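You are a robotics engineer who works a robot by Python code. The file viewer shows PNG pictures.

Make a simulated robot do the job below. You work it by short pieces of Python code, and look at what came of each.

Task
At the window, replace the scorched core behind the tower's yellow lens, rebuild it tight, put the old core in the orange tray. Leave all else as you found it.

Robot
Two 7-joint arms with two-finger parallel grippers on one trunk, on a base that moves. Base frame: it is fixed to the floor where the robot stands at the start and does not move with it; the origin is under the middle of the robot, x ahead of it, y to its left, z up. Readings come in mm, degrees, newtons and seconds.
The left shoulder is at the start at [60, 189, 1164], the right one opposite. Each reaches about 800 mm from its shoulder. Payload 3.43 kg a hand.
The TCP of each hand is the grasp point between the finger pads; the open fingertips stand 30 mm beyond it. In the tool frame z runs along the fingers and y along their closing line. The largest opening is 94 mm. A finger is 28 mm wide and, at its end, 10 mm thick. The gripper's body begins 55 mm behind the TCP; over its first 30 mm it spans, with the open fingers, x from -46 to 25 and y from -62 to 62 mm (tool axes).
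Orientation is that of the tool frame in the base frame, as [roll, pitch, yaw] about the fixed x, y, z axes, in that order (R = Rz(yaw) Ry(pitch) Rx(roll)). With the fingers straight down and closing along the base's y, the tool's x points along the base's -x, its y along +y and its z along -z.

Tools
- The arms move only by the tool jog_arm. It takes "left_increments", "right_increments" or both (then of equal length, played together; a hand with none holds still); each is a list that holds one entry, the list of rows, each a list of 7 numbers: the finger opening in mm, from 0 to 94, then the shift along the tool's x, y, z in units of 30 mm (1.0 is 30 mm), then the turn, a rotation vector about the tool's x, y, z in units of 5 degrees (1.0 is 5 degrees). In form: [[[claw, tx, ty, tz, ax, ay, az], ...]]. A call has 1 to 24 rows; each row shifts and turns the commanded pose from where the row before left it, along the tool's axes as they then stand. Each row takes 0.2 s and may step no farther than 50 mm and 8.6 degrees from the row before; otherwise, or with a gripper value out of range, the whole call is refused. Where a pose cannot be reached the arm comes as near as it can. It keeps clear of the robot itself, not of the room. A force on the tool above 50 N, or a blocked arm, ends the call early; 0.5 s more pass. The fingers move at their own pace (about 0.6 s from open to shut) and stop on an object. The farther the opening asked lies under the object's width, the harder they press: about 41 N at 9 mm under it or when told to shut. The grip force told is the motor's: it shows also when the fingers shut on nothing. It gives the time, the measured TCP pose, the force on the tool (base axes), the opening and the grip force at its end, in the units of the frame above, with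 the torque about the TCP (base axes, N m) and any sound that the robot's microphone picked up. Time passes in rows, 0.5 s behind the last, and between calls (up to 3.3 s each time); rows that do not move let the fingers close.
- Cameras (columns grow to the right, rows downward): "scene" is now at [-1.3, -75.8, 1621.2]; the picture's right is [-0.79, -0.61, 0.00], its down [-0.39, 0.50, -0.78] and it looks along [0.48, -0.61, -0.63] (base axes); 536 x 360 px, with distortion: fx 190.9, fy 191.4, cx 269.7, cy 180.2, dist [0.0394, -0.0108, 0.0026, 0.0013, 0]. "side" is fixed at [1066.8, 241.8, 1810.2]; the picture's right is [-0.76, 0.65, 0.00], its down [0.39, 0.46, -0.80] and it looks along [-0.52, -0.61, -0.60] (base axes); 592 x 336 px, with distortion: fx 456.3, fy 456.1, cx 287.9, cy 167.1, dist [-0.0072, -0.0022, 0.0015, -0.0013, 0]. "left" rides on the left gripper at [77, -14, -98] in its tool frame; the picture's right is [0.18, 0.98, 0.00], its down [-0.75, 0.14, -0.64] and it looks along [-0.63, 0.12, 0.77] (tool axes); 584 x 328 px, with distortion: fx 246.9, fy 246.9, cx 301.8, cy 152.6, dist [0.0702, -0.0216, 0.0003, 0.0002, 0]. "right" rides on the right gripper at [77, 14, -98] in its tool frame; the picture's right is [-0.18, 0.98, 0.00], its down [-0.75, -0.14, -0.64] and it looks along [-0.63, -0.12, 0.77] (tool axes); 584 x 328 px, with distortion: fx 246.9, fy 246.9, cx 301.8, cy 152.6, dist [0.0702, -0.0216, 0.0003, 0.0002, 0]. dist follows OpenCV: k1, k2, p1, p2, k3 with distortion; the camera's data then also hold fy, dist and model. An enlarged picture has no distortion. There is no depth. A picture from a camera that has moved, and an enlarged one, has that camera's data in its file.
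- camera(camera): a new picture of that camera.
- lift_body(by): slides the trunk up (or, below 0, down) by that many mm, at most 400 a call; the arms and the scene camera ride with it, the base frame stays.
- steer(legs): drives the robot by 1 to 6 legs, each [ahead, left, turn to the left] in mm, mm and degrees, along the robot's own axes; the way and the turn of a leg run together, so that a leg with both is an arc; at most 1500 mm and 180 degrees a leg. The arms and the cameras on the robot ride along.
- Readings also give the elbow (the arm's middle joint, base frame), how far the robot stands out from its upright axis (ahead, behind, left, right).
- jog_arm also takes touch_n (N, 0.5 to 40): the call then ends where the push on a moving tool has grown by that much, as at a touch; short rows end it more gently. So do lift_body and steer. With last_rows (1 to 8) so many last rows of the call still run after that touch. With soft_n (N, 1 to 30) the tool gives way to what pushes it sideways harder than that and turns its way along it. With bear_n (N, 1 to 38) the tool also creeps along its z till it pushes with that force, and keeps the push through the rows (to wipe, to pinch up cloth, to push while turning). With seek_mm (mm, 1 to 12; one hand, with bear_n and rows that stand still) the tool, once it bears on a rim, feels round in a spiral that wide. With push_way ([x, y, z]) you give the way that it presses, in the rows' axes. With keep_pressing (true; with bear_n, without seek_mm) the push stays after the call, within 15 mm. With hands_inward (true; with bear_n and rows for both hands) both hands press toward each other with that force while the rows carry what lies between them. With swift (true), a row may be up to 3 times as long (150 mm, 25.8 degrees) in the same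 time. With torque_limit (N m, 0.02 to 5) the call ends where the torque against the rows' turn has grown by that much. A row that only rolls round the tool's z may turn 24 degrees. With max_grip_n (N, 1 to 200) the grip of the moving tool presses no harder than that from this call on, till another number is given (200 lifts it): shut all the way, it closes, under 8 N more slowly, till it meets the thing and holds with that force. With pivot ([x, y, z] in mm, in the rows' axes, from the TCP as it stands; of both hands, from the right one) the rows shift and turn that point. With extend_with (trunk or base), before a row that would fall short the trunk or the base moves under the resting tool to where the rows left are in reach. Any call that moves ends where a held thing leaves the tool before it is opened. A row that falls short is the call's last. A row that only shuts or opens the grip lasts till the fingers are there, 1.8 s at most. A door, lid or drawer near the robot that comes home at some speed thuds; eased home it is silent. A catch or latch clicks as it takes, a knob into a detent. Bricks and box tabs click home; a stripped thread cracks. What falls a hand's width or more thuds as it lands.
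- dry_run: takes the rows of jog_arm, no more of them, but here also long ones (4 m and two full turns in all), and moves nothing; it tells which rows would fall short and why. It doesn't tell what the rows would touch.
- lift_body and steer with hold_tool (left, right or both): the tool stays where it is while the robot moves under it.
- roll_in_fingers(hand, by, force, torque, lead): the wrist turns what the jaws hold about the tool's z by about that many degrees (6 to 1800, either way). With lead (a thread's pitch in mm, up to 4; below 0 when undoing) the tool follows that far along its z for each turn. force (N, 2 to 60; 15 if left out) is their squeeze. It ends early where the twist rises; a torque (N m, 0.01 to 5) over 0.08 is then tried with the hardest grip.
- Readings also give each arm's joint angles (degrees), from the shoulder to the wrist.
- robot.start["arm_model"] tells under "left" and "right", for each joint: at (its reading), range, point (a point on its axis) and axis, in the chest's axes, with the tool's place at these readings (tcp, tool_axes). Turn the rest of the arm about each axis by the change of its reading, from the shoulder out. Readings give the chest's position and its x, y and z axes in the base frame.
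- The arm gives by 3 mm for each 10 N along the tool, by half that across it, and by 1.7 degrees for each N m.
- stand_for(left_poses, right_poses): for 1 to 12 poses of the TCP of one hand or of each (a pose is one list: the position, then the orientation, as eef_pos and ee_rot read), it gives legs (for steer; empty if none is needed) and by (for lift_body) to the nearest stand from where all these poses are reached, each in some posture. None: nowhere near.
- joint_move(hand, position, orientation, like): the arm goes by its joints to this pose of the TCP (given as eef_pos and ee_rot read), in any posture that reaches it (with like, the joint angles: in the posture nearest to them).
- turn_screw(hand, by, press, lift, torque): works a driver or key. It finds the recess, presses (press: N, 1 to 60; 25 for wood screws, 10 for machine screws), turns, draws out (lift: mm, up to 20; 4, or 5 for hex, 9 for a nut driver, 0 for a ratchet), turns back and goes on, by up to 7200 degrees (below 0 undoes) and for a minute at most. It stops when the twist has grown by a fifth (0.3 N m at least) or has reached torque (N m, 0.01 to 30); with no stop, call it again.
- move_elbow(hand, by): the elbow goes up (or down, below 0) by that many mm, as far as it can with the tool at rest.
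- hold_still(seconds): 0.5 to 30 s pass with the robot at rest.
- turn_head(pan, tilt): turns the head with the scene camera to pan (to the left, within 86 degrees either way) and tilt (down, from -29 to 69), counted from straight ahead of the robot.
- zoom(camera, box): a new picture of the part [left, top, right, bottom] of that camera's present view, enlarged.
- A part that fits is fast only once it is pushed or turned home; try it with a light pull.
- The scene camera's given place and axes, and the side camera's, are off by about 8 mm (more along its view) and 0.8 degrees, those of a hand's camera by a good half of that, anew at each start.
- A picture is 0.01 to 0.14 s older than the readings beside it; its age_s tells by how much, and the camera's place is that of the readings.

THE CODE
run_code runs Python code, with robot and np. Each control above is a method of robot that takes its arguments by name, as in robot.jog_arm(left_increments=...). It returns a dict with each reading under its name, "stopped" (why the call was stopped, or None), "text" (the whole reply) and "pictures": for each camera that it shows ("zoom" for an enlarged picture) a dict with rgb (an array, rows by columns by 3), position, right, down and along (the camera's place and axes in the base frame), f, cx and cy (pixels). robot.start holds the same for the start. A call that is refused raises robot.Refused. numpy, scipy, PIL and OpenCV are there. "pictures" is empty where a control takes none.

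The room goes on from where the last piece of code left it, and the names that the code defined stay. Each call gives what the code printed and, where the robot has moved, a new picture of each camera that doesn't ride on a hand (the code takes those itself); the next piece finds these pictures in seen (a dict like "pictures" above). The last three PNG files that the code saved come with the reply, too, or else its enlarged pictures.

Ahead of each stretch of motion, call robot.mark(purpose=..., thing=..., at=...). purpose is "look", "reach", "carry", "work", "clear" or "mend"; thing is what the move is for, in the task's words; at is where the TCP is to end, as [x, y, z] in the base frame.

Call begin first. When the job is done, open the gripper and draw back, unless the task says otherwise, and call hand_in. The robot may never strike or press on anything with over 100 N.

Request:
begin()

```text
The code runs in /workdir/runs/start0.
t: 0.0
left_eef_pos: [409.9, -56.6, 1084.2]
left_ee_rot: [179.9, 0.0, 180.0]
left_contact_force: [-0.2, -0.2, -0.6]
left_wrist_torque: [-0.02, 0.0, 0.0]
left_gripper_width: 94.2
left_finger_force: 0.0
left_joint angles: [-35.1, 25.9, 8.0, 91.8, 0.0, 54.3, 35.1]
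left_elbow: [213.6, 82.6, 1422.0]
right_eef_pos: [246.5, -332.7, 1091.6]
right_ee_rot: [180.0, -0.1, -179.9]
right_contact_force: [-0.2, -0.3, -0.1]
right_wrist_torque: [0.01, 0.0, -0.02]
right_gripper_width: 93.9
right_finger_force: 0.1
right_joint angles: [37.6, -9.0, 15.2, 131.6, 0.0, 42.1, -37.6]
right_elbow: [81.1, -204.0, 1472.9]
trunk travel left (down, up): [-736.0, 254.0]
robot x, y, heading: [-2.2, -0.6, -0.1]
stands out: [463.0, 230.0, 279.0, 395.0]
chest position: [0.7, -1.1, 1163.9]
chest axes: [[1.0, 0.0, -0.0008], [0.0, 1.0, 0.001], [0.0008, -0.001, 1.0]]
head pan, tilt: [-52.3, 39.0]
at 0 s; pictures: scene, side
```

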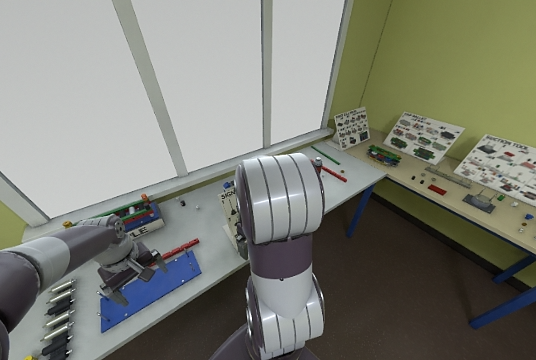

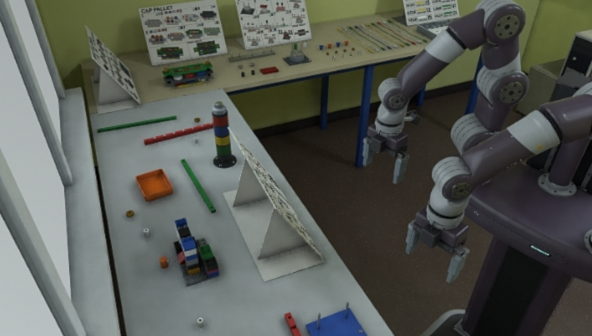

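```python
from PIL import Image
import cv2
def save(p,name):
    Image.fromarray(p['rgb']).save(name)
print(robot.start.keys())
print(robot.start['arm_model'])
r=robot.zoom(camera='side',box=[170,85,280,185]); z=r['pictures']['zoom']; print(z['rgb'].shape, r['text']); save(z,'a.png')
r=robot.zoom(camera='side',box=[100,150,260,300]); z=r['pictures']['zoom']; save(z,'b.png')
r=robot.zoom(camera='scene',box=[200,120,360,270]); z=r['pictures']['zoom']; save(z,'c.png')
```

```text
dict_keys(['stopped', 'text', 't', 'left_eef_pos', 'left_ee_rot', 'left_contact_force', 'left_wrist_torque', 'left_gripper_width', 'left_finger_force', 'left_joint angles', 'left_elbow', 'right_eef_pos', 'right_ee_rot', 'right_contact_force', 'right_wrist_torque', 'right_gripper_width', 'right_finger_force', 'right_joint angles', 'right_elbow', 'trunk travel left (down, up)', 'robot x, y, heading', 'stands out', 'chest position', 'chest axes', 'head pan, tilt', 'pictures', 'arm_model'])
{'left': {'at': [-35.07, 25.85, 8.01, 91.81, 0.0, 54.32, 35.07], 'range': [[-129.0, 129.0], [-18.0, 155.0], [-26.0, 95.0], [2.0, 147.0], [-164.0, 164.0], [-115.0, 55.0], [-172.0, 172.0]], 'point': [[59.1, 189.9, -99.7], [59.0, 190.0, 0.3], [115.6, 150.3, 143.2], [211.4, 83.0, 255.9], [285.5, 31.0, 233.7], [407.9, -55.0, 126.6], [408.0, -55.0, 56.6]], 'axis': [[-0.0008, 0.001, 1.0], [0.5746, 0.8184, -0.0003], [0.5746, 0.8184, -0.0003], [0.5746, 0.8184, -0.0003], [-0.6654, 0.4674, 0.5821], [0.5746, 0.8184, -0.0003], [-0.0009, 0.001, 1.0]], 'slides': [False, False, False, False, False, False, False], 'tcp': [408.1, -55.2, -78.4], 'tool_axes': [[-1.0, 0.0, -0.0009], [0.0001, 1.0, -0.001], [0.0009, -0.001, -1.0]]}, 'right': {'at': [37.63, -8.99, 15.23, 131.63, -0.01, 42.13, -37.63], 'range': [[-129.0, 129.0], [-18.0, 155.0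], [-26.0, 95.0], [2.0, 147.0], [-164.0, 164.0], [-115.0, 55.0], [-172.0, 172.0]], 'point': [[59.1, -187.8, -99.4], [59.0, -187.7, 0.6], [39.2, -172.4, 157.4], [80.1, -203.8, 311.5], [146.5, -255.0, 270.7], [244.3, -330.5, 134.4], [244.3, -330.6, 64.4]], 'axis': [[0.0008, -0.001, -1.0], [0.6106, 0.7919, -0.0003], [0.6106, 0.7919, -0.0003], [0.6106, 0.7919, -0.0003], [0.5318, -0.4103, -0.7409], [0.6105, 0.792, -0.0003], [0.0008, -0.001, -1.0]], 'slides': [False, False, False, False, False, False, False], 'tcp': [244.4, -330.7, -70.6], 'tool_axes': [[-1.0, 0.0, -0.0008], [0.0, 1.0, -0.001], [0.0008, -0.001, -1.0]]}}
(335, 592, 3) 3.34 times; it has an f, cx and cy of its own
at 0 s; pictures: a.png, b.png, c.png
```

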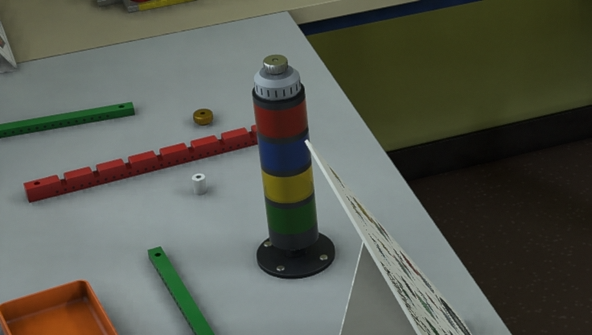

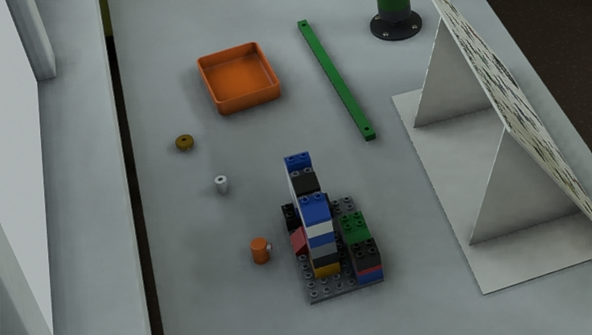

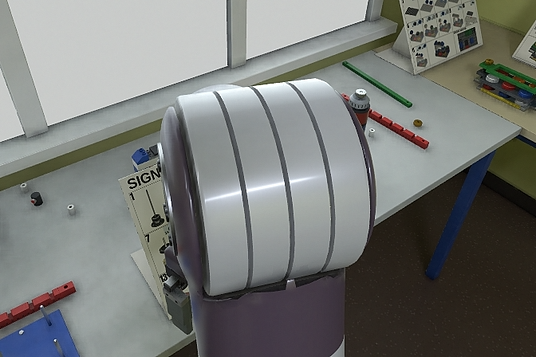

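```python
r=robot.camera(camera='right'); p=r['pictures']['right']; save(p,'a.png'); print(r['text']); print({k:v for k,v in p.items() if k!='rgb'})
r=robot.camera(camera='left'); p=r['pictures']['left']; save(p,'b.png')
r=robot.zoom(camera='side',box=[185,90,255,180]); z=r['pictures']['zoom']; save(z,'c.png')
print({k:v for k,v in z.items() if k!='rgb'})
```

```text
taken
{'position': array([ 169.5, -319.7, 1189.6]), 'right': array([0.1837, 0.983 , 0.0011]), 'down': array([ 0.7546, -0.1418,  0.6407]), 'along': array([ 0.6299, -0.1168, -0.7678]), 'f': 246.9, 'cx': 301.8, 'cy': 152.6, 'fy': 246.9, 'dist': array([ 0.0702, -0.0216,  0.0003,  0.0002,  0.    ]), 'model': 'radial', 'age_s': 0.111}
{'position': array([1066.8,  241.8, 1810.2]), 'right': array([-0.7627,  0.6468,  0.    ]), 'down': array([ 0.3883,  0.4578, -0.7998]), 'along': array([-0.5173, -0.61  , -0.6003]), 'f': 1694.1, 'cx': 548.1, 'cy': 286.6, 'age_s': 0.119}
at 0 s; pictures: a.png, b.png, c.png
```

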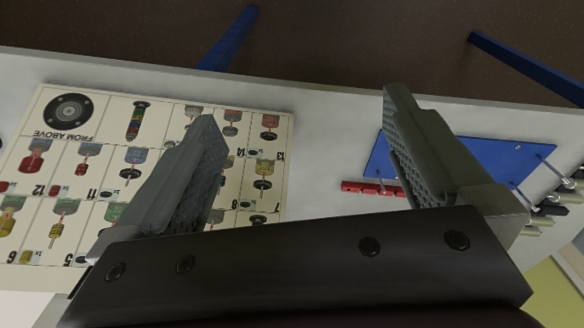

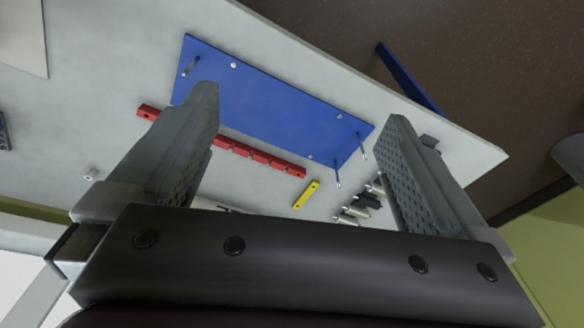

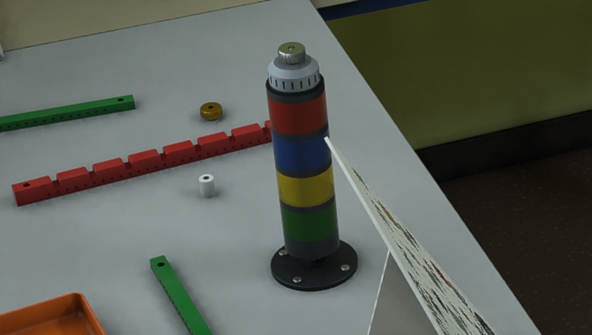

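```python
def zs(cam,box,name,rot=False):
    r=robot.zoom(camera=cam,box=box); z=r['pictures']['zoom']
    im=z['rgb']
    if rot: im=im[::-1,::-1]
    Image.fromarray(np.ascontiguousarray(im)).save(name)
    return z
z=zs('right',[0,80,170,180],'a.png',True)
z=zs('right',[0,170,170,275],'b.png',True)
z=zs('right',[140,95,310,235],'c.png',True)
```

```text
at 0 s; pictures: a.png, b.png, c.png
```

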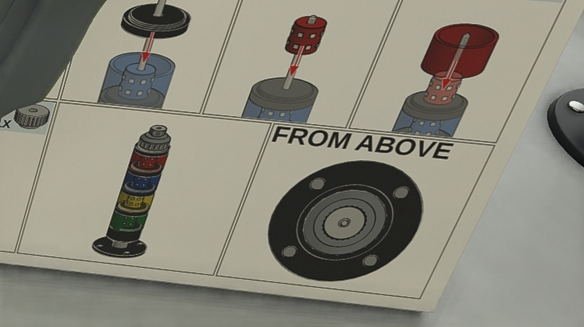

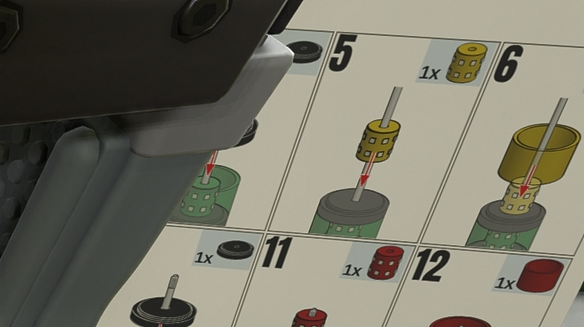

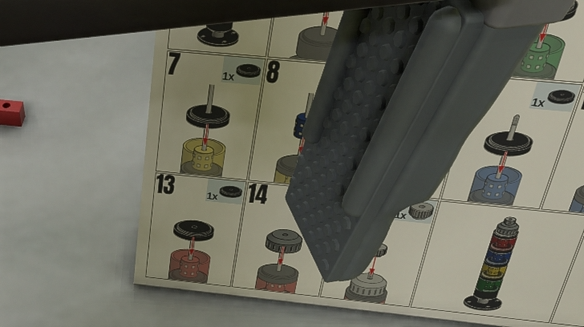

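```python
z=zs('side',[110,200,210,280],'a.png')
z=zs('side',[130,280,330,336],'b.png')
z=zs('side',[220,20,440,100],'c.png')
```

```text
at 0 s; pictures: a.png, b.png, c.png
```

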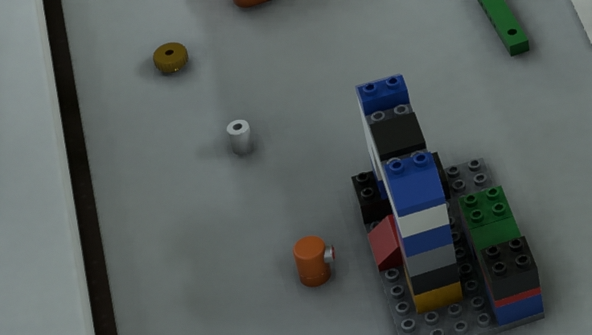

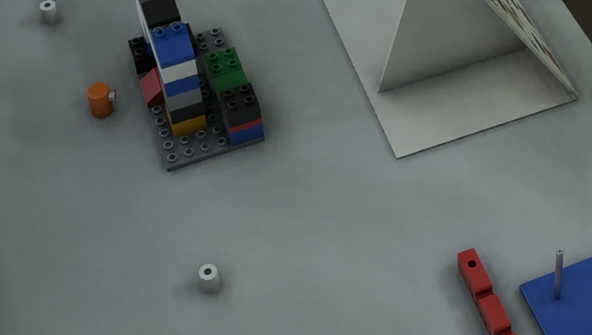

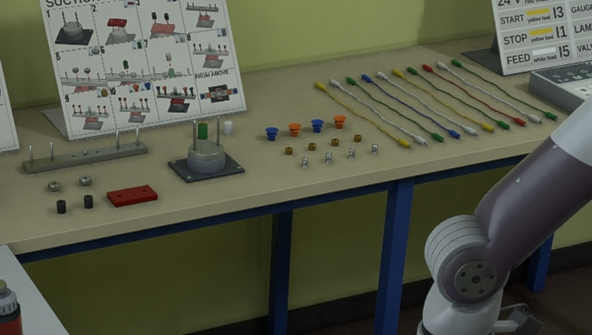

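```python
z=zs('scene',[160,170,250,240],'a.png')
z=zs('scene',[20,180,200,360],'b.png')
z=zs('scene',[290,110,410,200],'c.png')
```

```text
at 0 s; pictures: a.png, b.png, c.png
```

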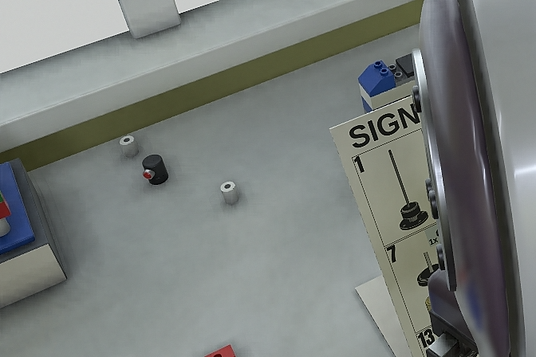

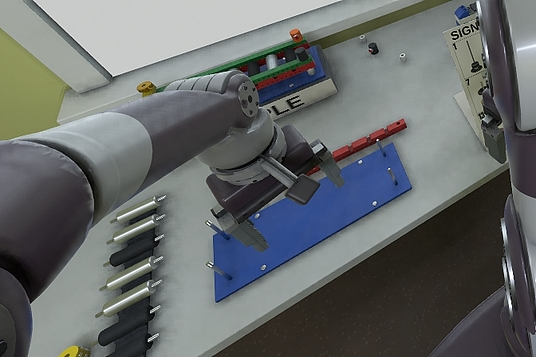

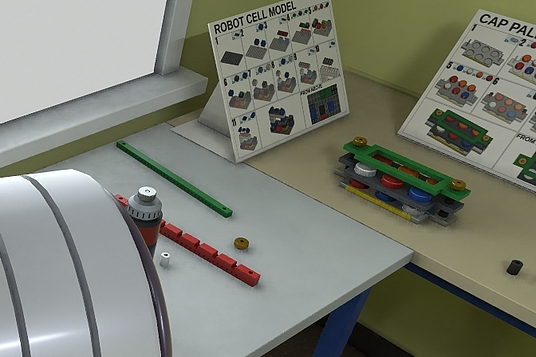

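```python
from scipy.spatial.transform import Rotation as Rot
def ray(p,uv):
    u,v=uv
    fy=p.get('fy',p['f'])
    if 'dist' in p and p['dist'] is not None:
        K=np.array([[p['f'],0,p['cx']],[0,fy,p['cy']],[0,0,1.]])
        x,y=cv2.undistortPointsIter(np.array([[[u,v]]],float),K,np.array(p['dist'],float),None,None,(cv2.TERM_CRITERIA_COUNT|cv2.TERM_CRITERIA_EPS,100,1e-9))[0,0]
    else:
        x=(u-p['cx'])/p['f'];y=(v-p['cy'])/fy
    d=np.array(p['along'])+x*np.array(p['right'])+y*np.array(p['down'])
    return np.array(p['position'],float),d/np.linalg.norm(d)
def onz(p,uv,z):
    o,d=ray(p,uv); return o+d*(z-o[2])/d[2]
def tri(*pairs):
    A=np.zeros((3,3));b=np.zeros(3);rs=[]
    for p,uv in pairs:
        o,d=ray(p,uv);M=np.eye(3)-np.outer(d,d);A+=M;b+=M@o;rs.append((o,M))
    X=np.linalg.solve(A,b)
    return X,[round(float(np.linalg.norm(M@(X-o))),1) for o,M in rs]
def proj(p,X):
    X=np.atleast_2d(np.array(X,float))-p['position']
    x=X@p['right']/(X@p['along']);y=X@p['down']/(X@p['along'])
    if 'dist' in p and p['dist'] is not None:
        k1,k2,p1,p2,k3=p['dist'];r2=x*x+y*y;g=1+k1*r2+k2*r2*r2+k3*r2**3
        x,y=x*g+2*p1*x*y+p2*(r2+2*x*x),y*g+p1*(r2+2*y*y)+2*p2*x*y
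    return np.c_[p['f']*x+p['cx'],p.get('fy',p['f'])*y+p['cy']]
np.set_printoptions(precision=1,suppress=True,linewidth=150)
zsc=z
zsd=zs('side',[185,90,255,180],'a.png')
print('nut top',tri((zsd,(291,48)),(zsc,(147,191))))
print('white spacer top',tri((zsd,(206,178)),(zsc,(165,256))))
print('brass nut top',tri((zsd,(211,108)),(zsc,(241,241))))
print('green end',tri((zsd,(126,98)),(zsc,(227,211))))
S0=robot.start['pictures']
print(S0.keys())
for n,uv in dict(tray=(154,184),tower=(225,163),c1=(222,90),c2=(394,335),s1=(223,194),s2=(264,280),s3=(325,262),bricks=(195,268),gr1=(183,161),gr2=(213,211),red1=(146,142),back1=(92,115),back2=(122,335)).items():
    print(n,onz(S0['side'],uv,850))
```

```text
nut top (array([ 345.3, -978.1, 1036. ]), [3.6, 3.6])
white spacer top (array([  359.3, -1158.2,   805.8]), [5.0, 5.0])
brass nut top (array([  272.1, -1294.3,   798. ]), [4.2, 4.2])
green end (array([  333.1, -1383. ,   793.2]), [5.6, 5.6])
dict_keys(['scene', 'right', 'left', 'side'])
tray [ 641.  -951.6  850. ]
tower [ 393.8 -896.8  850. ]
c1 [   90.3 -1370.8   850. ]
c2 [474.4 -70.2 850. ]
s1 [ 494.3 -759.2  850. ]
s2 [ 608.  -396.5  850. ]
s3 [ 442.3 -337.   850. ]
bricks [ 725.3 -549.5  850. ]
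gr1 [  501.2 -1003.8   850. ]
gr2 [ 563.6 -711.1  850. ]
red1 [  546.1 -1202.1   850. ]
back1 [  624.5 -1533.1   850. ]
back2 [ 962.2 -484.6  850. ]
at 0 s; pictures: a.png
```

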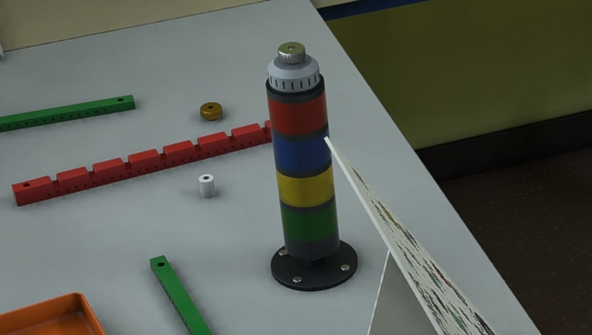

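```python
for n,uv in dict(tray=(154,186),tower=(225,162),c1=(222,90),c2=(394,335),s1=(223,194),s2=(264,280),s3=(325,262),bricks=(195,268),gr1=(183,161),gr2=(213,211),red1=(146,142),back1=(92,115),back2=(122,335)).items():
    print(n,onz(S0['side'],uv,785))
print(onz(zsd,(314,265),790))
print(onz(zsc,(412,252),785),onz(zsc,(270,354),785))
im=Image.fromarray(S0['side']['rgb']).resize((592*2,336*2),Image.LANCZOS); im.save('a.png')
z=zs('side',[200,110,300,240],'b.png')
z=zs('side',[80,100,200,180],'c.png')
```

```text
tray [  617.4 -1022.1   785. ]
tower [ 344.6 -979.2  785. ]
c1 [   24.2 -1479.9   785. ]
c2 [434.3 -91.3 785. ]
s1 [ 455.6 -827.   785. ]
s2 [ 576.9 -439.7  785. ]
s3 [ 400.  -376.2  785. ]
bricks [ 702.1 -603.1  785. ]
gr1 [  462.9 -1088.1   785. ]
gr2 [ 529.6 -775.6  785. ]
red1 [  510.8 -1299.9   785. ]
back1 [  594.5 -1653.2   785. ]
back2 [ 955.1 -533.7  785. ]
[ 346.1 -977.4  790. ]
[   15.9 -1463.8   785. ] [  126.7 -1045.6   785. ]
at 0 s; pictures: a.png, b.png, c.png
```

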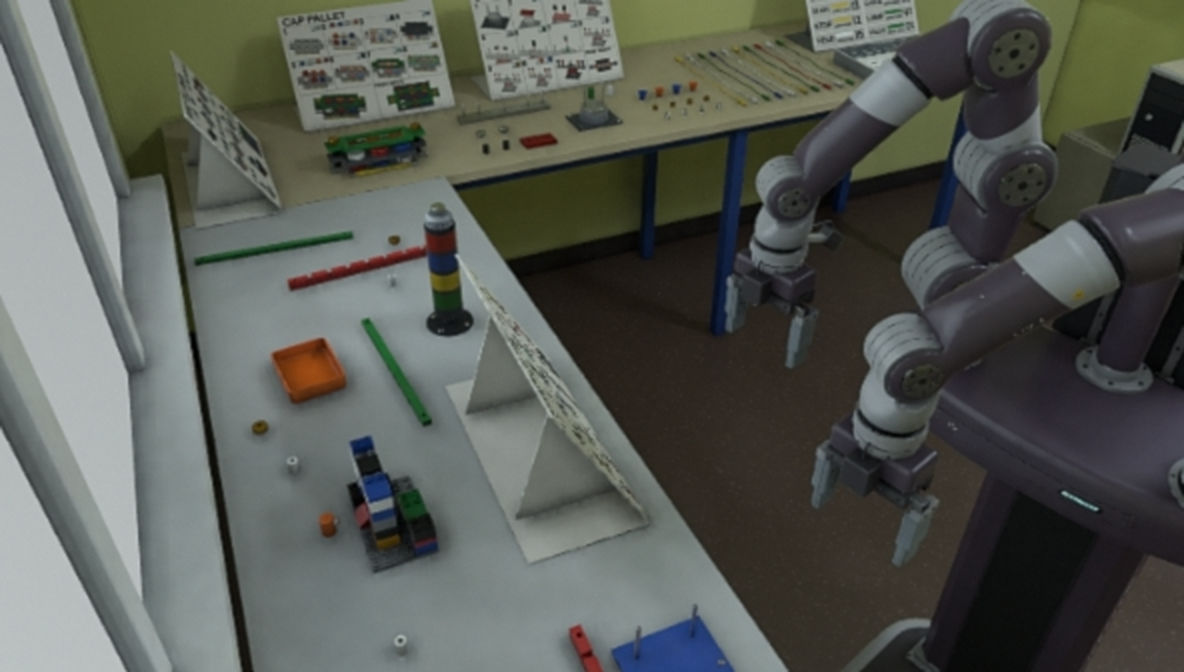

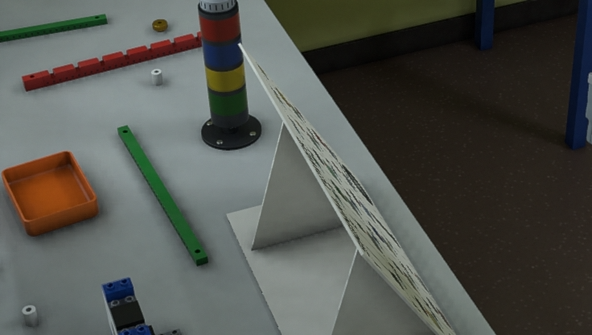

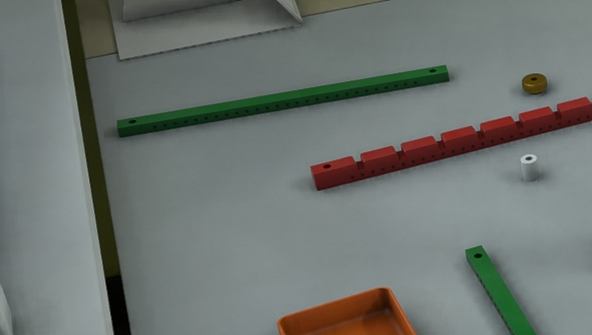

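```python
z=zs('scene',[0,300,90,360],'a.png')
z=zs('scene',[400,130,536,260],'b.png')
z=zs('left',[300,120,480,240],'c.png',True)
```

```text
at 0 s; pictures: a.png, b.png, c.png
```

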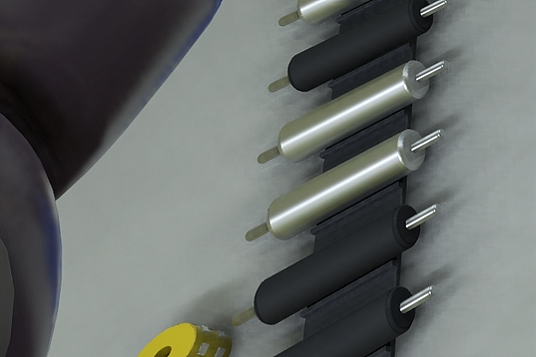

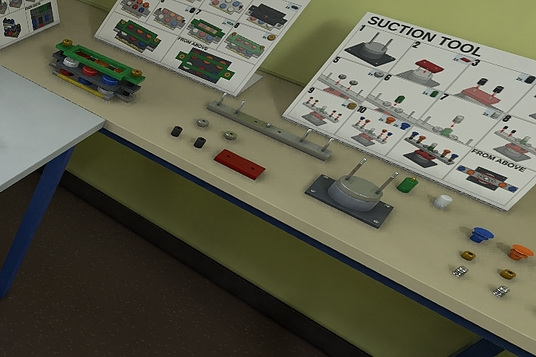

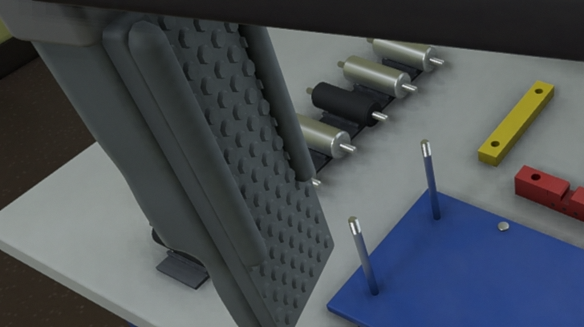

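```python
print(onz(S0['scene'],(28,358),815))
robot.mark(purpose='look',thing='new yellow core',at=[410,-57,1084])
r=robot.turn_head(pan=28,tilt=45)
print(r['text'])
```

```text
[670.1 277.8 815. ]
t: 1.9
left_eef_pos: [410.3, -56.8, 1084.4]
left_ee_rot: [179.9, -0.1, 180.0]
left_contact_force: [-0.9, 1.1, -0.5]
left_wrist_torque: [-0.01, -0.04, 0.0]
left_gripper_width: 94.2
left_finger_force: 0.1
left_joint angles: [-35.1, 26.0, 7.9, 91.6, 0.0, 54.5, 35.1]
left_elbow: [213.6, 80.1, 1416.6]
right_eef_pos: [246.8, -333.0, 1091.7]
right_ee_rot: [180.0, -0.1, -179.9]
right_contact_force: [-0.6, 0.4, 0.3]
right_wrist_torque: [-0.02, -0.03, 0.0]
right_gripper_width: 93.9
right_finger_force: 0.2
right_joint angles: [37.7, -8.9, 15.2, 131.5, 0.0, 42.2, -37.7]
right_elbow: [82.1, -205.4, 1474.2]
trunk travel left (down, up): [-736.0, 254.0]
robot x, y, heading: [-2.2, -0.6, -0.1]
stands out: [463.0, 230.0, 279.0, 395.0]
chest position: [0.7, -1.1, 1163.9]
chest axes: [[1.0, 0.0, -0.0009], [0.0, 1.0, 0.001], [0.0009, -0.001, 1.0]]
head pan, tilt: [27.9, 45.0]
at 2 s; pictures: scene, side
```

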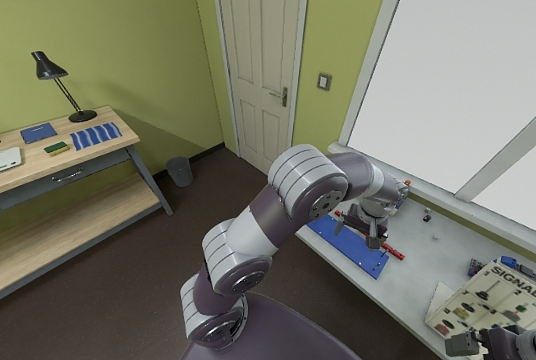

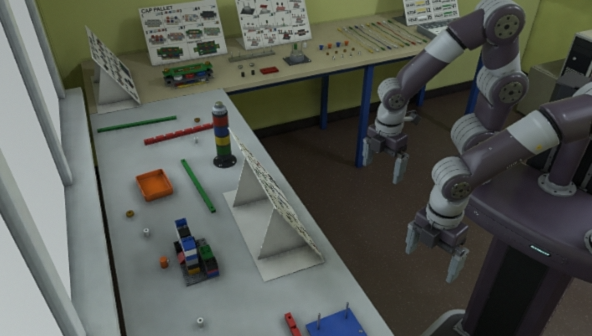

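```python
last=r
r=robot.camera(camera='left'); pl=r['pictures']['left']
print(proj(pl,[670,278,815]), proj(seen['scene'],[670,278,815]))
Image.fromarray(pl['rgb']).resize((584*2,328*2),Image.LANCZOS).save('a.png')
z=zs('left',[330,110,520,260],'b.png',True)
for uv in [(508,156),(230,0),(428,143),(483,192)]:
    print(uv,onz(pl,uv,785))
Image.fromarray(S0['scene']['rgb']).resize((536*2,360*2),Image.LANCZOS).save('c.png')
```

```text
[[434.  183.7]] [[287.1 194.3]]
(508, 156) [592.8 408.2 785. ]
(230, 0) [ 412.5 -156.   785. ]
(428, 143) [590.2 234.2 785. ]
(483, 192) [702.  429.9 785. ]
at 2 s; pictures: a.png, b.png, c.png
```

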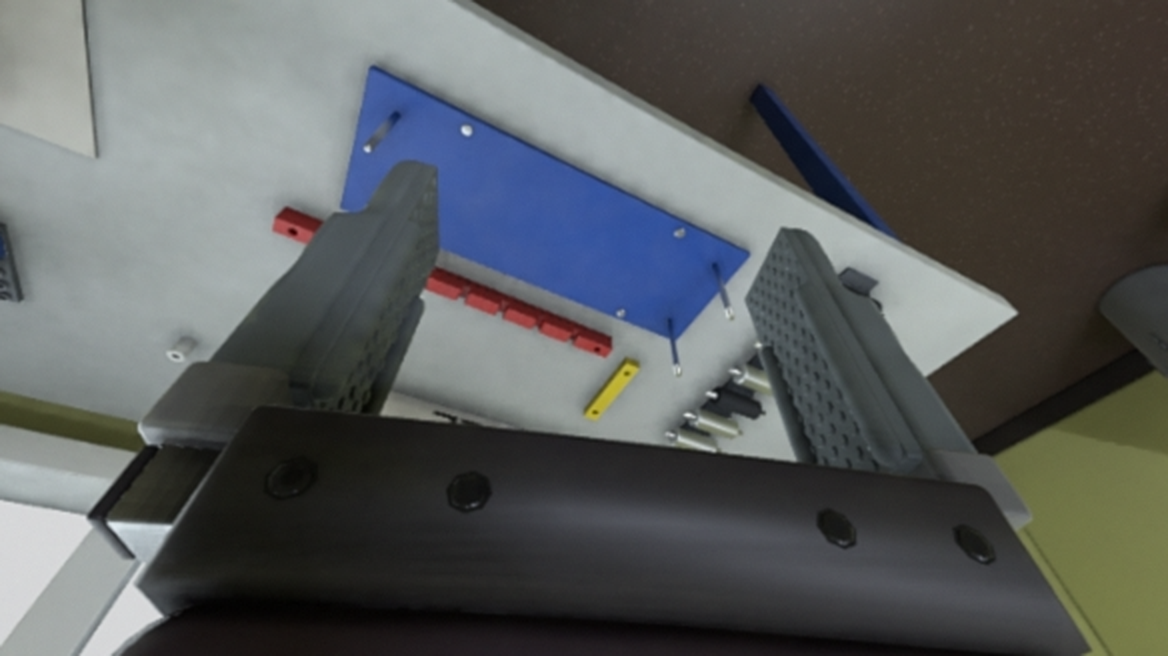

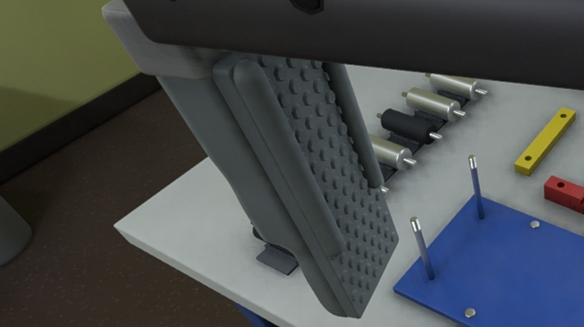

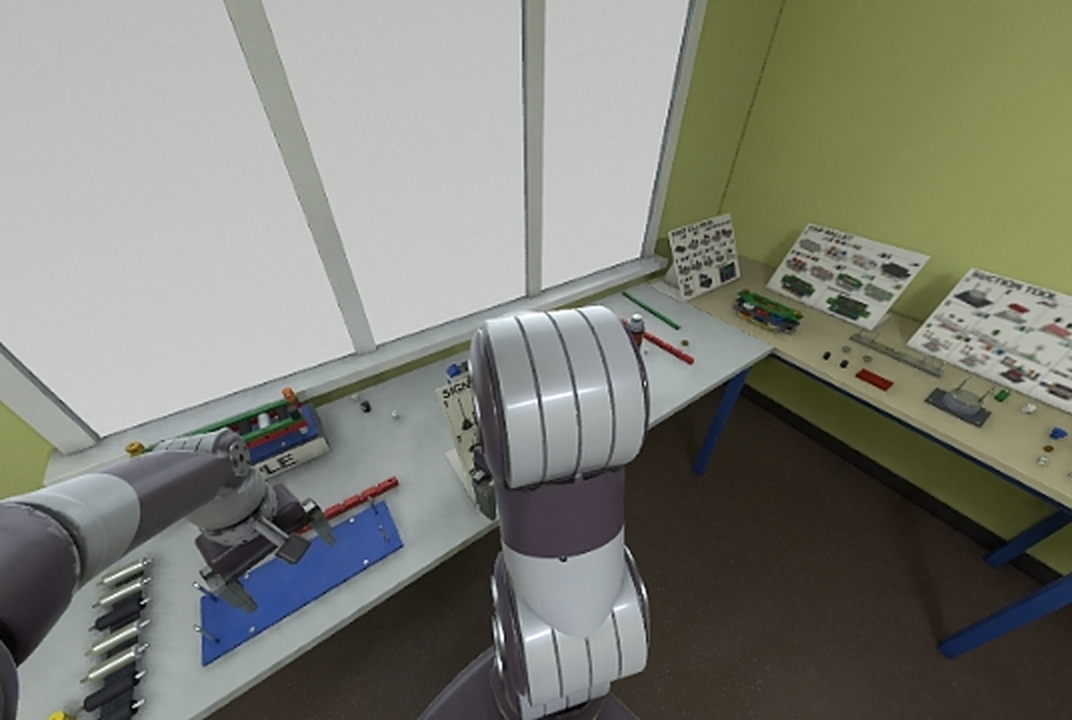

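```python
from scipy.optimize import least_squares
AM=robot.start['arm_model']
def fk(h,q,chest=None,pts=False):
    m=AM[h]; R=np.eye(3); t=np.zeros(3); P=[]
    for i in range(7):
        a=np.array(m['axis'][i]);a=a/np.linalg.norm(a);p=np.array(m['point'][i])
        P.append(R@p+t)
        Ri=Rot.from_rotvec(a*np.radians(q[i]-m['at'][i])).as_matrix()
        t=t+R@(p-Ri@p); R=R@Ri
    X=R@np.array(m['tcp'])+t; Rt=R@np.array(m['tool_axes']).T
    P=np.array(P)
    if chest is not None:
        c,Rc=chest; X=Rc@X+c; Rt=Rc@Rt; P=P@Rc.T+c
    return (X,Rt,P) if pts else (X,Rt)
def chest_of(r): return np.array(r['chest position']),np.array(r['chest axes']).T
def chest_at(x,y,hd,z=1164): return np.array([x,y,z],float),Rot.from_euler('z',hd,degrees=True).as_matrix()
def ik(h,X,R,chest,q0,w=0.02):
    rg=np.array(AM[h]['range'])
    q0=np.clip(np.array(q0,float),rg[:,0]+.01,rg[:,1]-.01)
    def f(q):
        x,r=fk(h,q,chest)
        return np.r_[x-X,Rot.from_matrix(r@R.T).as_rotvec()*300,w*(q-q0)]
    s=least_squares(f,q0,bounds=(rg[:,0],rg[:,1]))
    return s.x,np.linalg.norm(s.fun[:3]),np.degrees(np.linalg.norm(s.fun[3:6])/300)
def RE(e): return Rot.from_euler('xyz',e,degrees=True).as_matrix()
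def EU(R): return Rot.from_matrix(R).as_euler('xyz',degrees=True)
def ori(yaw,th,roll=0):
    # fingers point along heading yaw, th degrees below level; roll 0 = camera under / near side
    y,t=np.radians([yaw,th])
    z=np.array([np.cos(y)*np.cos(t),np.sin(y)*np.cos(t),-np.sin(t)]); yy=np.array([-np.sin(y),np.cos(y),0]); x=np.cross(yy,z)
    return np.c_[x,yy,z]@Rot.from_euler('z',roll,degrees=True).as_matrix()
print(fk('left',last['left_joint angles'],chest_of(last))[0], fk('right',last['right_joint angles'],chest_of(last))[0])
for th in (45,60,70):
    for X in ([660,276,820],[600,266,930]):
        print(th,X,ik('left',np.array(X),ori(8,th),chest_of(last),last['left_joint angles']))
z1=zs('side',[345,85,435,190],'a.png')
z2=zs('side',[390,170,490,290],'b.png')
z3=zs('scene',[330,160,420,260],'c.png')
```

```text
[ 409.3  -56.9 1085.5] [ 245.4 -332.3 1093. ]
45 [660, 276, 820] (array([  8.3,  69.1,  19.4,  64.5,  -0.8, -18. ,   0.5]), np.float64(0.005449733622356975), np.float64(0.002324426881210179))
45 [600, 266, 930] (array([  8.2,  40.3,  28.5,  88.2,  -0.3, -22. ,   0.2]), np.float64(0.006323116463354694), np.float64(0.00233233492813369))
60 [660, 276, 820] (array([ 8.3, 72.8, 11.6, 58.5,  1.2,  7.2, -1.5]), np.float64(0.01203868487000953), np.float64(0.005791062703804821))
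60 [600, 266, 930] (array([ 8.2, 43.3, 21.6, 82.3,  1.3,  2.9, -1.4]), np.float64(0.023781029709312174), np.float64(0.014064922064539446))
70 [660, 276, 820] (array([ 8.3, 79.6,  4.2, 50.1,  0.2, 26. , -0.5]), np.float64(0.013085399601121997), np.float64(0.0018148658792009795))
70 [600, 266, 930] (array([ 8.1, 49. , 14.1, 77.5,  0.2, 19.4, -0.3]), np.float64(0.006067396883038542), np.float64(0.0023026079610210725))
at 2 s; pictures: a.png, b.png, c.png
```

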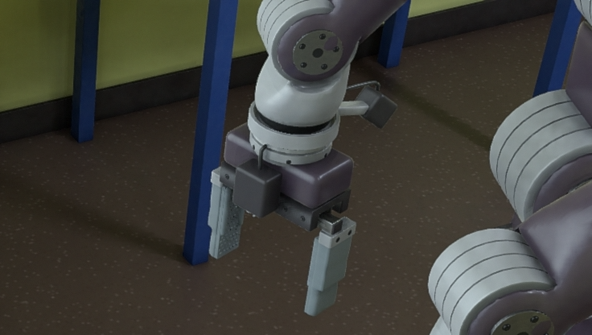

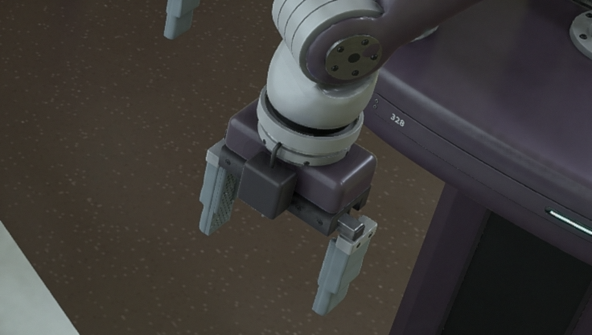

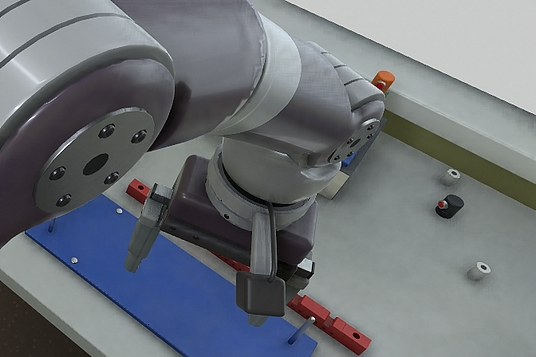

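```python
from scipy.spatial.transform import Slerp
from scipy.interpolate import PchipInterpolator
ST={'r':last}
def pose(h,r=None):
    r=r or ST['r']; return np.array(r[h+'_eef_pos'],float),RE(r[h+'_ee_rot'])
def brief(r,hs=('left','right')):
    print('t',r['t'],'stopped',r['stopped'])
    for h in hs:
        print(h,r[h+'_eef_pos'],r[h+'_ee_rot'],'F',r[h+'_contact_force'],'T',r[h+'_wrist_torque'],'w',r[h+'_gripper_width'],'g',r[h+'_finger_force'],'q',r[h+'_joint angles'])
    known=('t:','left_','right_','trunk','robot x','stands','chest','head')
    print('chest',r['chest position'],r['robot x, y, heading'],[l for l in r['text'].split('\n') if not l.startswith(known)])
def mkrows(X0,R0,poses,grips):
    rows=[];X,R=X0,R0
    for (Xi,Ri),g in zip(poses,grips):
        rows.append([float(g)]+[float(a) for a in R.T@(Xi-X)/30]+[float(a) for a in np.degrees(Rot.from_matrix(R.T@Ri).as_rotvec())/5])
        X,R=Xi,Ri
    return rows
def plan(X0,R0,wps,step=35,rstep=6.5,n=None,blend=0,ease=True):
    # dense polyline through waypoints, corners rounded by blend (mm), eased at both ends
    Xs=[np.array(X0,float)]+[np.array(w[0],float) for w in wps]; Rs=[R0]+[w[1] for w in wps]
    L=[max(np.linalg.norm(Xs[i+1]-Xs[i])/step,np.degrees(Rot.from_matrix(Rs[i].T@Rs[i+1]).magnitude())/rstep,1e-3) for i in range(len(wps))]
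    s=np.r_[0,np.cumsum(L)]; sl=Slerp(s,Rot.from_matrix(np.array(Rs))); Xs=np.array(Xs)
    def P(t):
        b=min(blend/step,t,s[-1]-t); tt=t+np.linspace(-b,b,11)
        return np.array([np.interp(tt,s,Xs[:,k]).mean() for k in range(3)])
    if n is None: n=int(np.ceil(s[-1]+(1.5 if ease and s[-1]>0.6 else 0)))
    n=max(n,1)
    w=np.ones(n)
    if ease and n>=3:
        w[0]=0.45;w[-1]=0.35
        if n>=6: w[1]=0.85;w[-2]=0.75
    t=np.minimum(np.cumsum(w)/w.sum()*s[-1],s[-1])
    return [(P(a),sl(a).as_matrix()) for a in t]
GR={'left':94,'right':94}
def rows_for(h,wps,g=None,still=0,**k):
    X0,R0=pose(h); ps=plan(X0,R0,wps,**k); ps+= [ps[-1]]*still
    g=GR[h] if g is None else g
    gs=[g]*len(ps) if np.isscalar(g) else list(g)
    return mkrows(X0,R0,ps,gs)
def jog(L=None,Rr=None,quiet=False,**k):
    a={}
    if L is not None: a['left_increments']=[L]; GR['left']=L[-1][0]
    if Rr is not None: a['right_increments']=[Rr]; GR['right']=Rr[-1][0]
    r=robot.jog_arm(**a,**k); ST['r']=r
    if not quiet: brief(r,[h for h,x in (('left',L),('right',Rr)) if x is not None])
    return r
def go(h,wps,g=None,opts={},quiet=False,**k):
    rows=rows_for(h,wps,g,**k)
    return jog(rows if h=='left' else None,rows if h=='right' else None,quiet=quiet,**opts)
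def dry(h,wps,**k):
    rows=rows_for(h,wps,**k); r=robot.dry_run(**{h+'_increments':[rows]}); print(len(rows),r['text'])
def pic(cam,name=None,up=2,rot=False):
    p=robot.camera(camera=cam)['pictures'][cam]
    if name:
        im=p['rgb'][::-1,::-1] if rot else p['rgb']
        Image.fromarray(np.ascontiguousarray(im)).resize((im.shape[1]*up,im.shape[0]*up),Image.LANCZOS).save(name)
    return p
wp=[([612,268,912],ori(8,60))]
dry('left',wp)
robot.mark(purpose='reach',thing='new yellow core',at=[612,268,912])
r=go('left',wp,g=70)
p1=pic('left','a.png')
```

```text
14 every row is in reach
t 5.4 stopped None
left [612.8, 267.4, 909.1] [179.9, 29.9, -172.0] F [-0.5, -0.7, -0.3] T [0.04, 0.02, -0.02] w 70.1 g 0.1 q [8.1, 51.6, 12.5, 83.9, -3.2, 2.1, 3.1]
chest [1.8, -0.3, 1162.8] [-2.2, -0.6, -0.1] ["left joints allow a turn about the tool's z of: [170.0, -330.0]"]
at 5 s; pictures: scene, side, a.png
```

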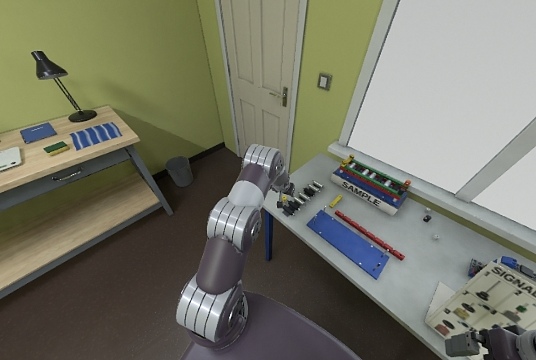

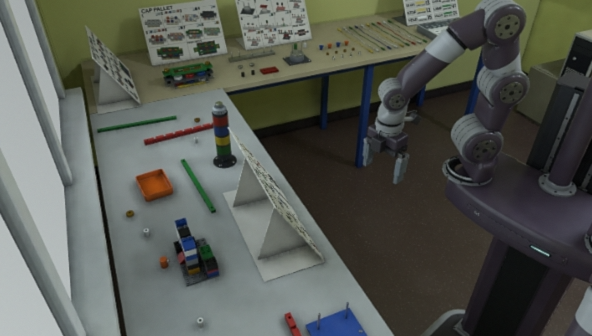

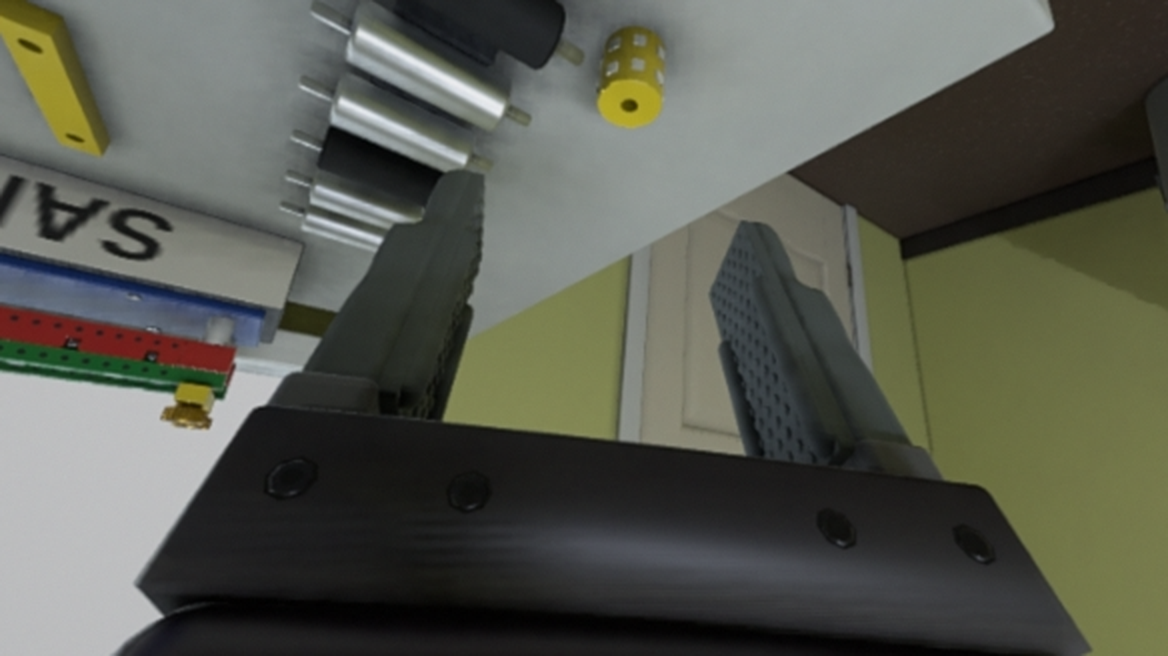

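```python
zl=zs('left',[265,0,365,75],'a.png')
zh=zs('scene',[255,175,335,225],'b.png')
print({k:v for k,v in zl.items() if k!='rgb'})
```

```text
{'position': array([500.9, 236.9, 958.7]), 'right': array([-0.3,  1. , -0.1]), 'down': array([0.3, 0.2, 0.9]), 'along': array([ 0.9,  0.2, -0.4]), 'f': 1114.2, 'cx': 233.4, 'cy': 673.5, 'age_s': 0.106}
at 5 s; pictures: a.png, b.png
```

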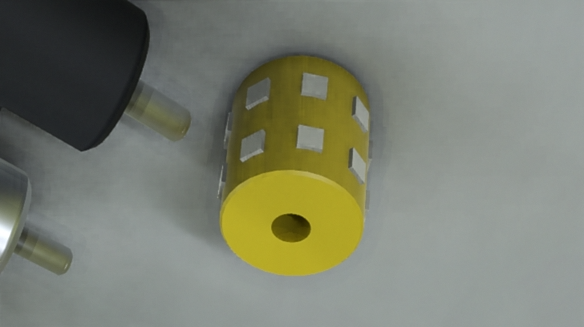

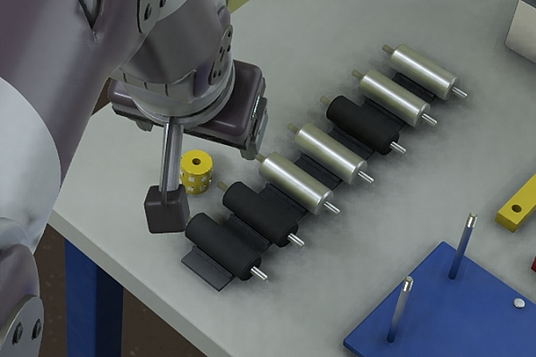

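```python
print(tri((zl,(291,227)),(zh,(196,160))))
print('table corner',tri((pl,(508,156.5)),(p1,(526.5,13.5))))
print('yellow bar hole near',tri((pl,(297.5,206.5)),(p1,(37,69))), tri((pl,(313.5,187)),(p1,(15.5,22.5))))
for zt in (780,785,790):
    b=onz(zl,(301,54),zt)
    print(zt,'near bottom edge',b)
for zt in (810,815,820,825):
    c=onz(zl,(291,227),zt); e=[onz(zl,uv,zt) for uv in [(220,222),(365,224),(293,170),(292,275)]]
    print(zt,c,[round(np.linalg.norm(x-c),1) for x in e],'hole',np.linalg.norm(onz(zl,(271,227),zt)-onz(zl,(311,227),zt)), 'roller pin tip',onz(zl,(186,126),zt-18))
```

```text
(array([619.3, 273.1, 845.7]), [1.5, 1.5])
table corner (array([597.7, 424.6, 775.7]), [4.4, 4.4])
yellow bar hole near (array([823.6,   9.2, 795.9]), [1.2, 1.2]) (array([747.5,  33.4, 794.9]), [1.5, 1.5])
780 near bottom edge [646.  278.4 780. ]
785 near bottom edge [642.  277.2 785. ]
790 near bottom edge [637.9 276.1 790. ]
810 [656.2 282.4 810. ] [np.float64(13.0), np.float64(13.5), np.float64(13.4), np.float64(12.7)] hole 7.3319566455099165 roller pin tip [658.4 261.1 792. ]
815 [650.9 280.9 815. ] [np.float64(12.6), np.float64(13.0), np.float64(13.0), np.float64(12.3)] hole 7.0854214523185535 roller pin tip [653.7 260.4 797. ]
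820 [645.7 279.3 820. ] [np.float64(12.2), np.float64(12.6), np.float64(12.5), np.float64(11.8)] hole 6.838886259127332 roller pin tip [649.  259.6 802. ]
825 [640.5 277.8 825. ] [np.float64(11.7), np.float64(12.1), np.float64(12.1), np.float64(11.4)] hole 6.59235106593596 roller pin tip [644.3 258.9 807. ]
at 5 s; pictures: none, as the robot has not moved
```

```python
def topview(p,x0,x1,y0,y1,z,s=4,grid=20):
    xs=np.arange(x1,x0,-1/s); ys=np.arange(y1,y0,-1/s)
    Y,X=np.meshgrid(ys,xs); P=np.c_[X.ravel(),Y.ravel(),np.full(X.size,z)]
    uv=proj(p,P).astype(np.float32).reshape(X.shape+(2,))
    im=cv2.remap(p['rgb'],uv[...,0],uv[...,1],cv2.INTER_CUBIC).copy()
    for x in range(int(np.ceil(x0/grid)*grid),int(x1),grid):
        r_=int((x1-x)*s); cv2.line(im,(0,r_),(im.shape[1],r_),(0,200,255),1); cv2.putText(im,str(x),(2,r_-2),0,0.4,(255,0,0),1)
    for y in range(int(np.ceil(y0/grid)*grid),int(y1),grid):
        c_=int((y1-y)*s); cv2.line(im,(c_,0),(c_,im.shape[0]),(0,200,255),1); cv2.putText(im,str(y),(c_+2,12),0,0.4,(255,0,0),1)
    return im
Image.fromarray(topview(p1,590,760,160,340,800)).save('a.png')
Image.fromarray(topview(zh,590,760,160,340,800)).save('b.png')
ch=chest_of(ST['r']); q=ST['r']['left_joint angles']
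for yaw,th in [(-30,60),(-45,60),(-60,60),(-80,60),(50,60),(70,60),(95,60),(-45,45),(-60,45),(60,45)]:
    R=ori(yaw,th); X=np.array([654,281,798])-R[:,2]*20
    print(yaw,th,ik('left',X,R,ch,q))
```

```text
-30 60 (array([  16.6,   82.7,   -4.5,   62.7, -127.5,  -27.2,   88.3]), np.float64(0.04726018324378311), np.float64(0.0113278776639087))
-45 60 (array([  18.4,   88.2,   -5.2,   50.3, -136.9,  -40.8,   84.7]), np.float64(0.04601992885689411), np.float64(0.008958505342510243))
-60 60 (array([  19.4,  104.2,  -11.3,   23.2, -146.3,  -62.3,   85. ]), np.float64(0.35718995735023773), np.float64(0.04536110251775572))
-80 60 (array([  19.3,  105.7,  -12.3,   19.7, -149. ,  -71.3,   70.2]), np.float64(25.993675939508503), np.float64(3.314578768967431))
50 60 (array([  0.6,  83.5,  -4.7,  61.1, 129. , -29.3, -87.6]), np.float64(0.047792107005762814), np.float64(0.011244998978391613))
70 60 (array([ -1.5,  93.1,  -7. ,  41.4, 141.1, -49.2, -83.4]), np.float64(0.06069122825467686), np.float64(0.010055033578430593))
95 60 (array([ -1.8, 105.8, -12.3,  19.7, 148.5, -70.5, -72.2]), np.float64(22.73525977658092), np.float64(2.889060146453298))
-45 45 (array([  23. ,   89.6,   -3.4,   53.1, -111.7,  -44.8,   59. ]), np.float64(0.037450605932450455), np.float64(0.007259739995401525))
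-60 45 (array([  24. ,  109.8,  -12.2,   20. , -130.1,  -66.4,   73.3]), np.float64(3.5253017078593354), np.float64(0.4373195974116747))
60 45 (array([ -5.1,  88.1,  -3. ,  56.2, 108. , -42.5, -57. ]), np.float64(0.03654932583305958), np.float64(0.007479681211970917))
at 5 s; pictures: a.png, b.png
```

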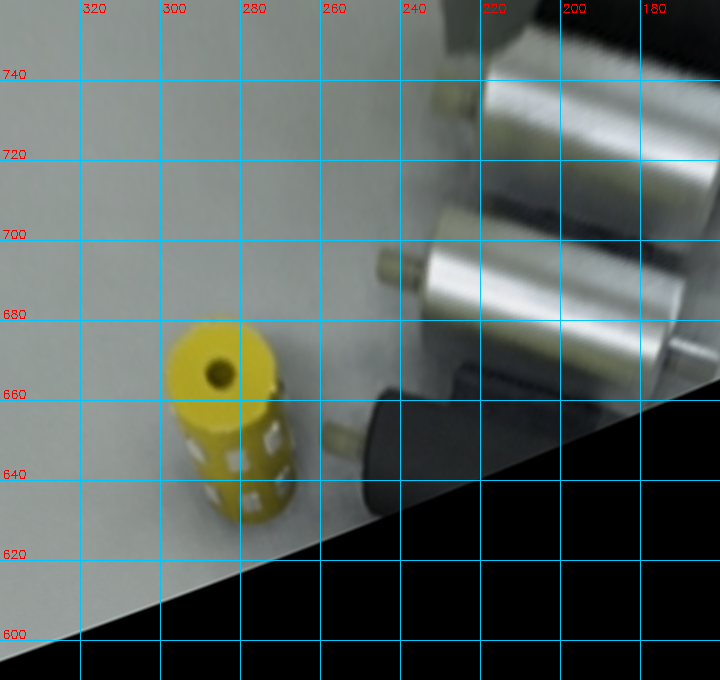

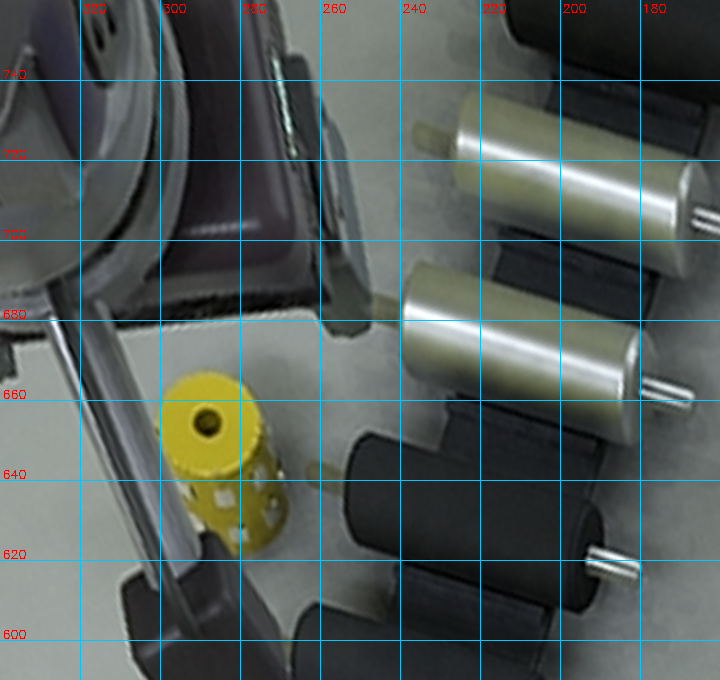

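```python
def hv(yaw): return np.array([np.cos(np.radians(yaw)),np.sin(np.radians(yaw)),0])
UP=np.array([0,0,1.])
print(onz(zh,(408,283),840),onz(zh,(472,218),840),onz(zh,(393,340),790),onz(zh,(454,275),790))
R=ori(60,60); G=np.array([654,281,822.])-8*hv(60)
print(ik('left',G,R,ch,[0,80,0,55,-45,40,90]))
pre=G-R[:,2]*30+UP*28
wp=[([622,258,900],ori(28,66)),(pre,R)]
dry('left',wp+[(G,R)])
robot.mark(purpose='reach',thing='new yellow core',at=[float(a) for a in G])
r=go('left',wp,g=46,blend=20)
p2=pic('left','a.png')
```

```text
[591.4  94.2 840. ] [669.6  70.4 840. ] [575.1  91.5 790. ] [651.9  68.8 790. ]
(array([ -0.4,  84.1,  -0.6,  50.7, -44.1,  38.8,  93.8]), np.float64(0.0010052667423730006), np.float64(0.00011015827473251752))
12 every row is in reach
t 8.6 stopped None
left [642.3, 260.0, 878.4] [179.9, 30.0, -120.0] F [-0.1, -0.6, -0.1] T [-0.02, 0.01, -0.01] w 45.9 g 0.0 q [-1.8, 69.2, 8.9, 55.9, -43.8, 39.6, 94.8]
chest [2.2, 0.2, 1163.4] [-2.2, -0.6, -0.1] ["left joints allow a turn about the tool's z of: [260.0, -80.0]"]
at 9 s; pictures: scene, side, a.png
```

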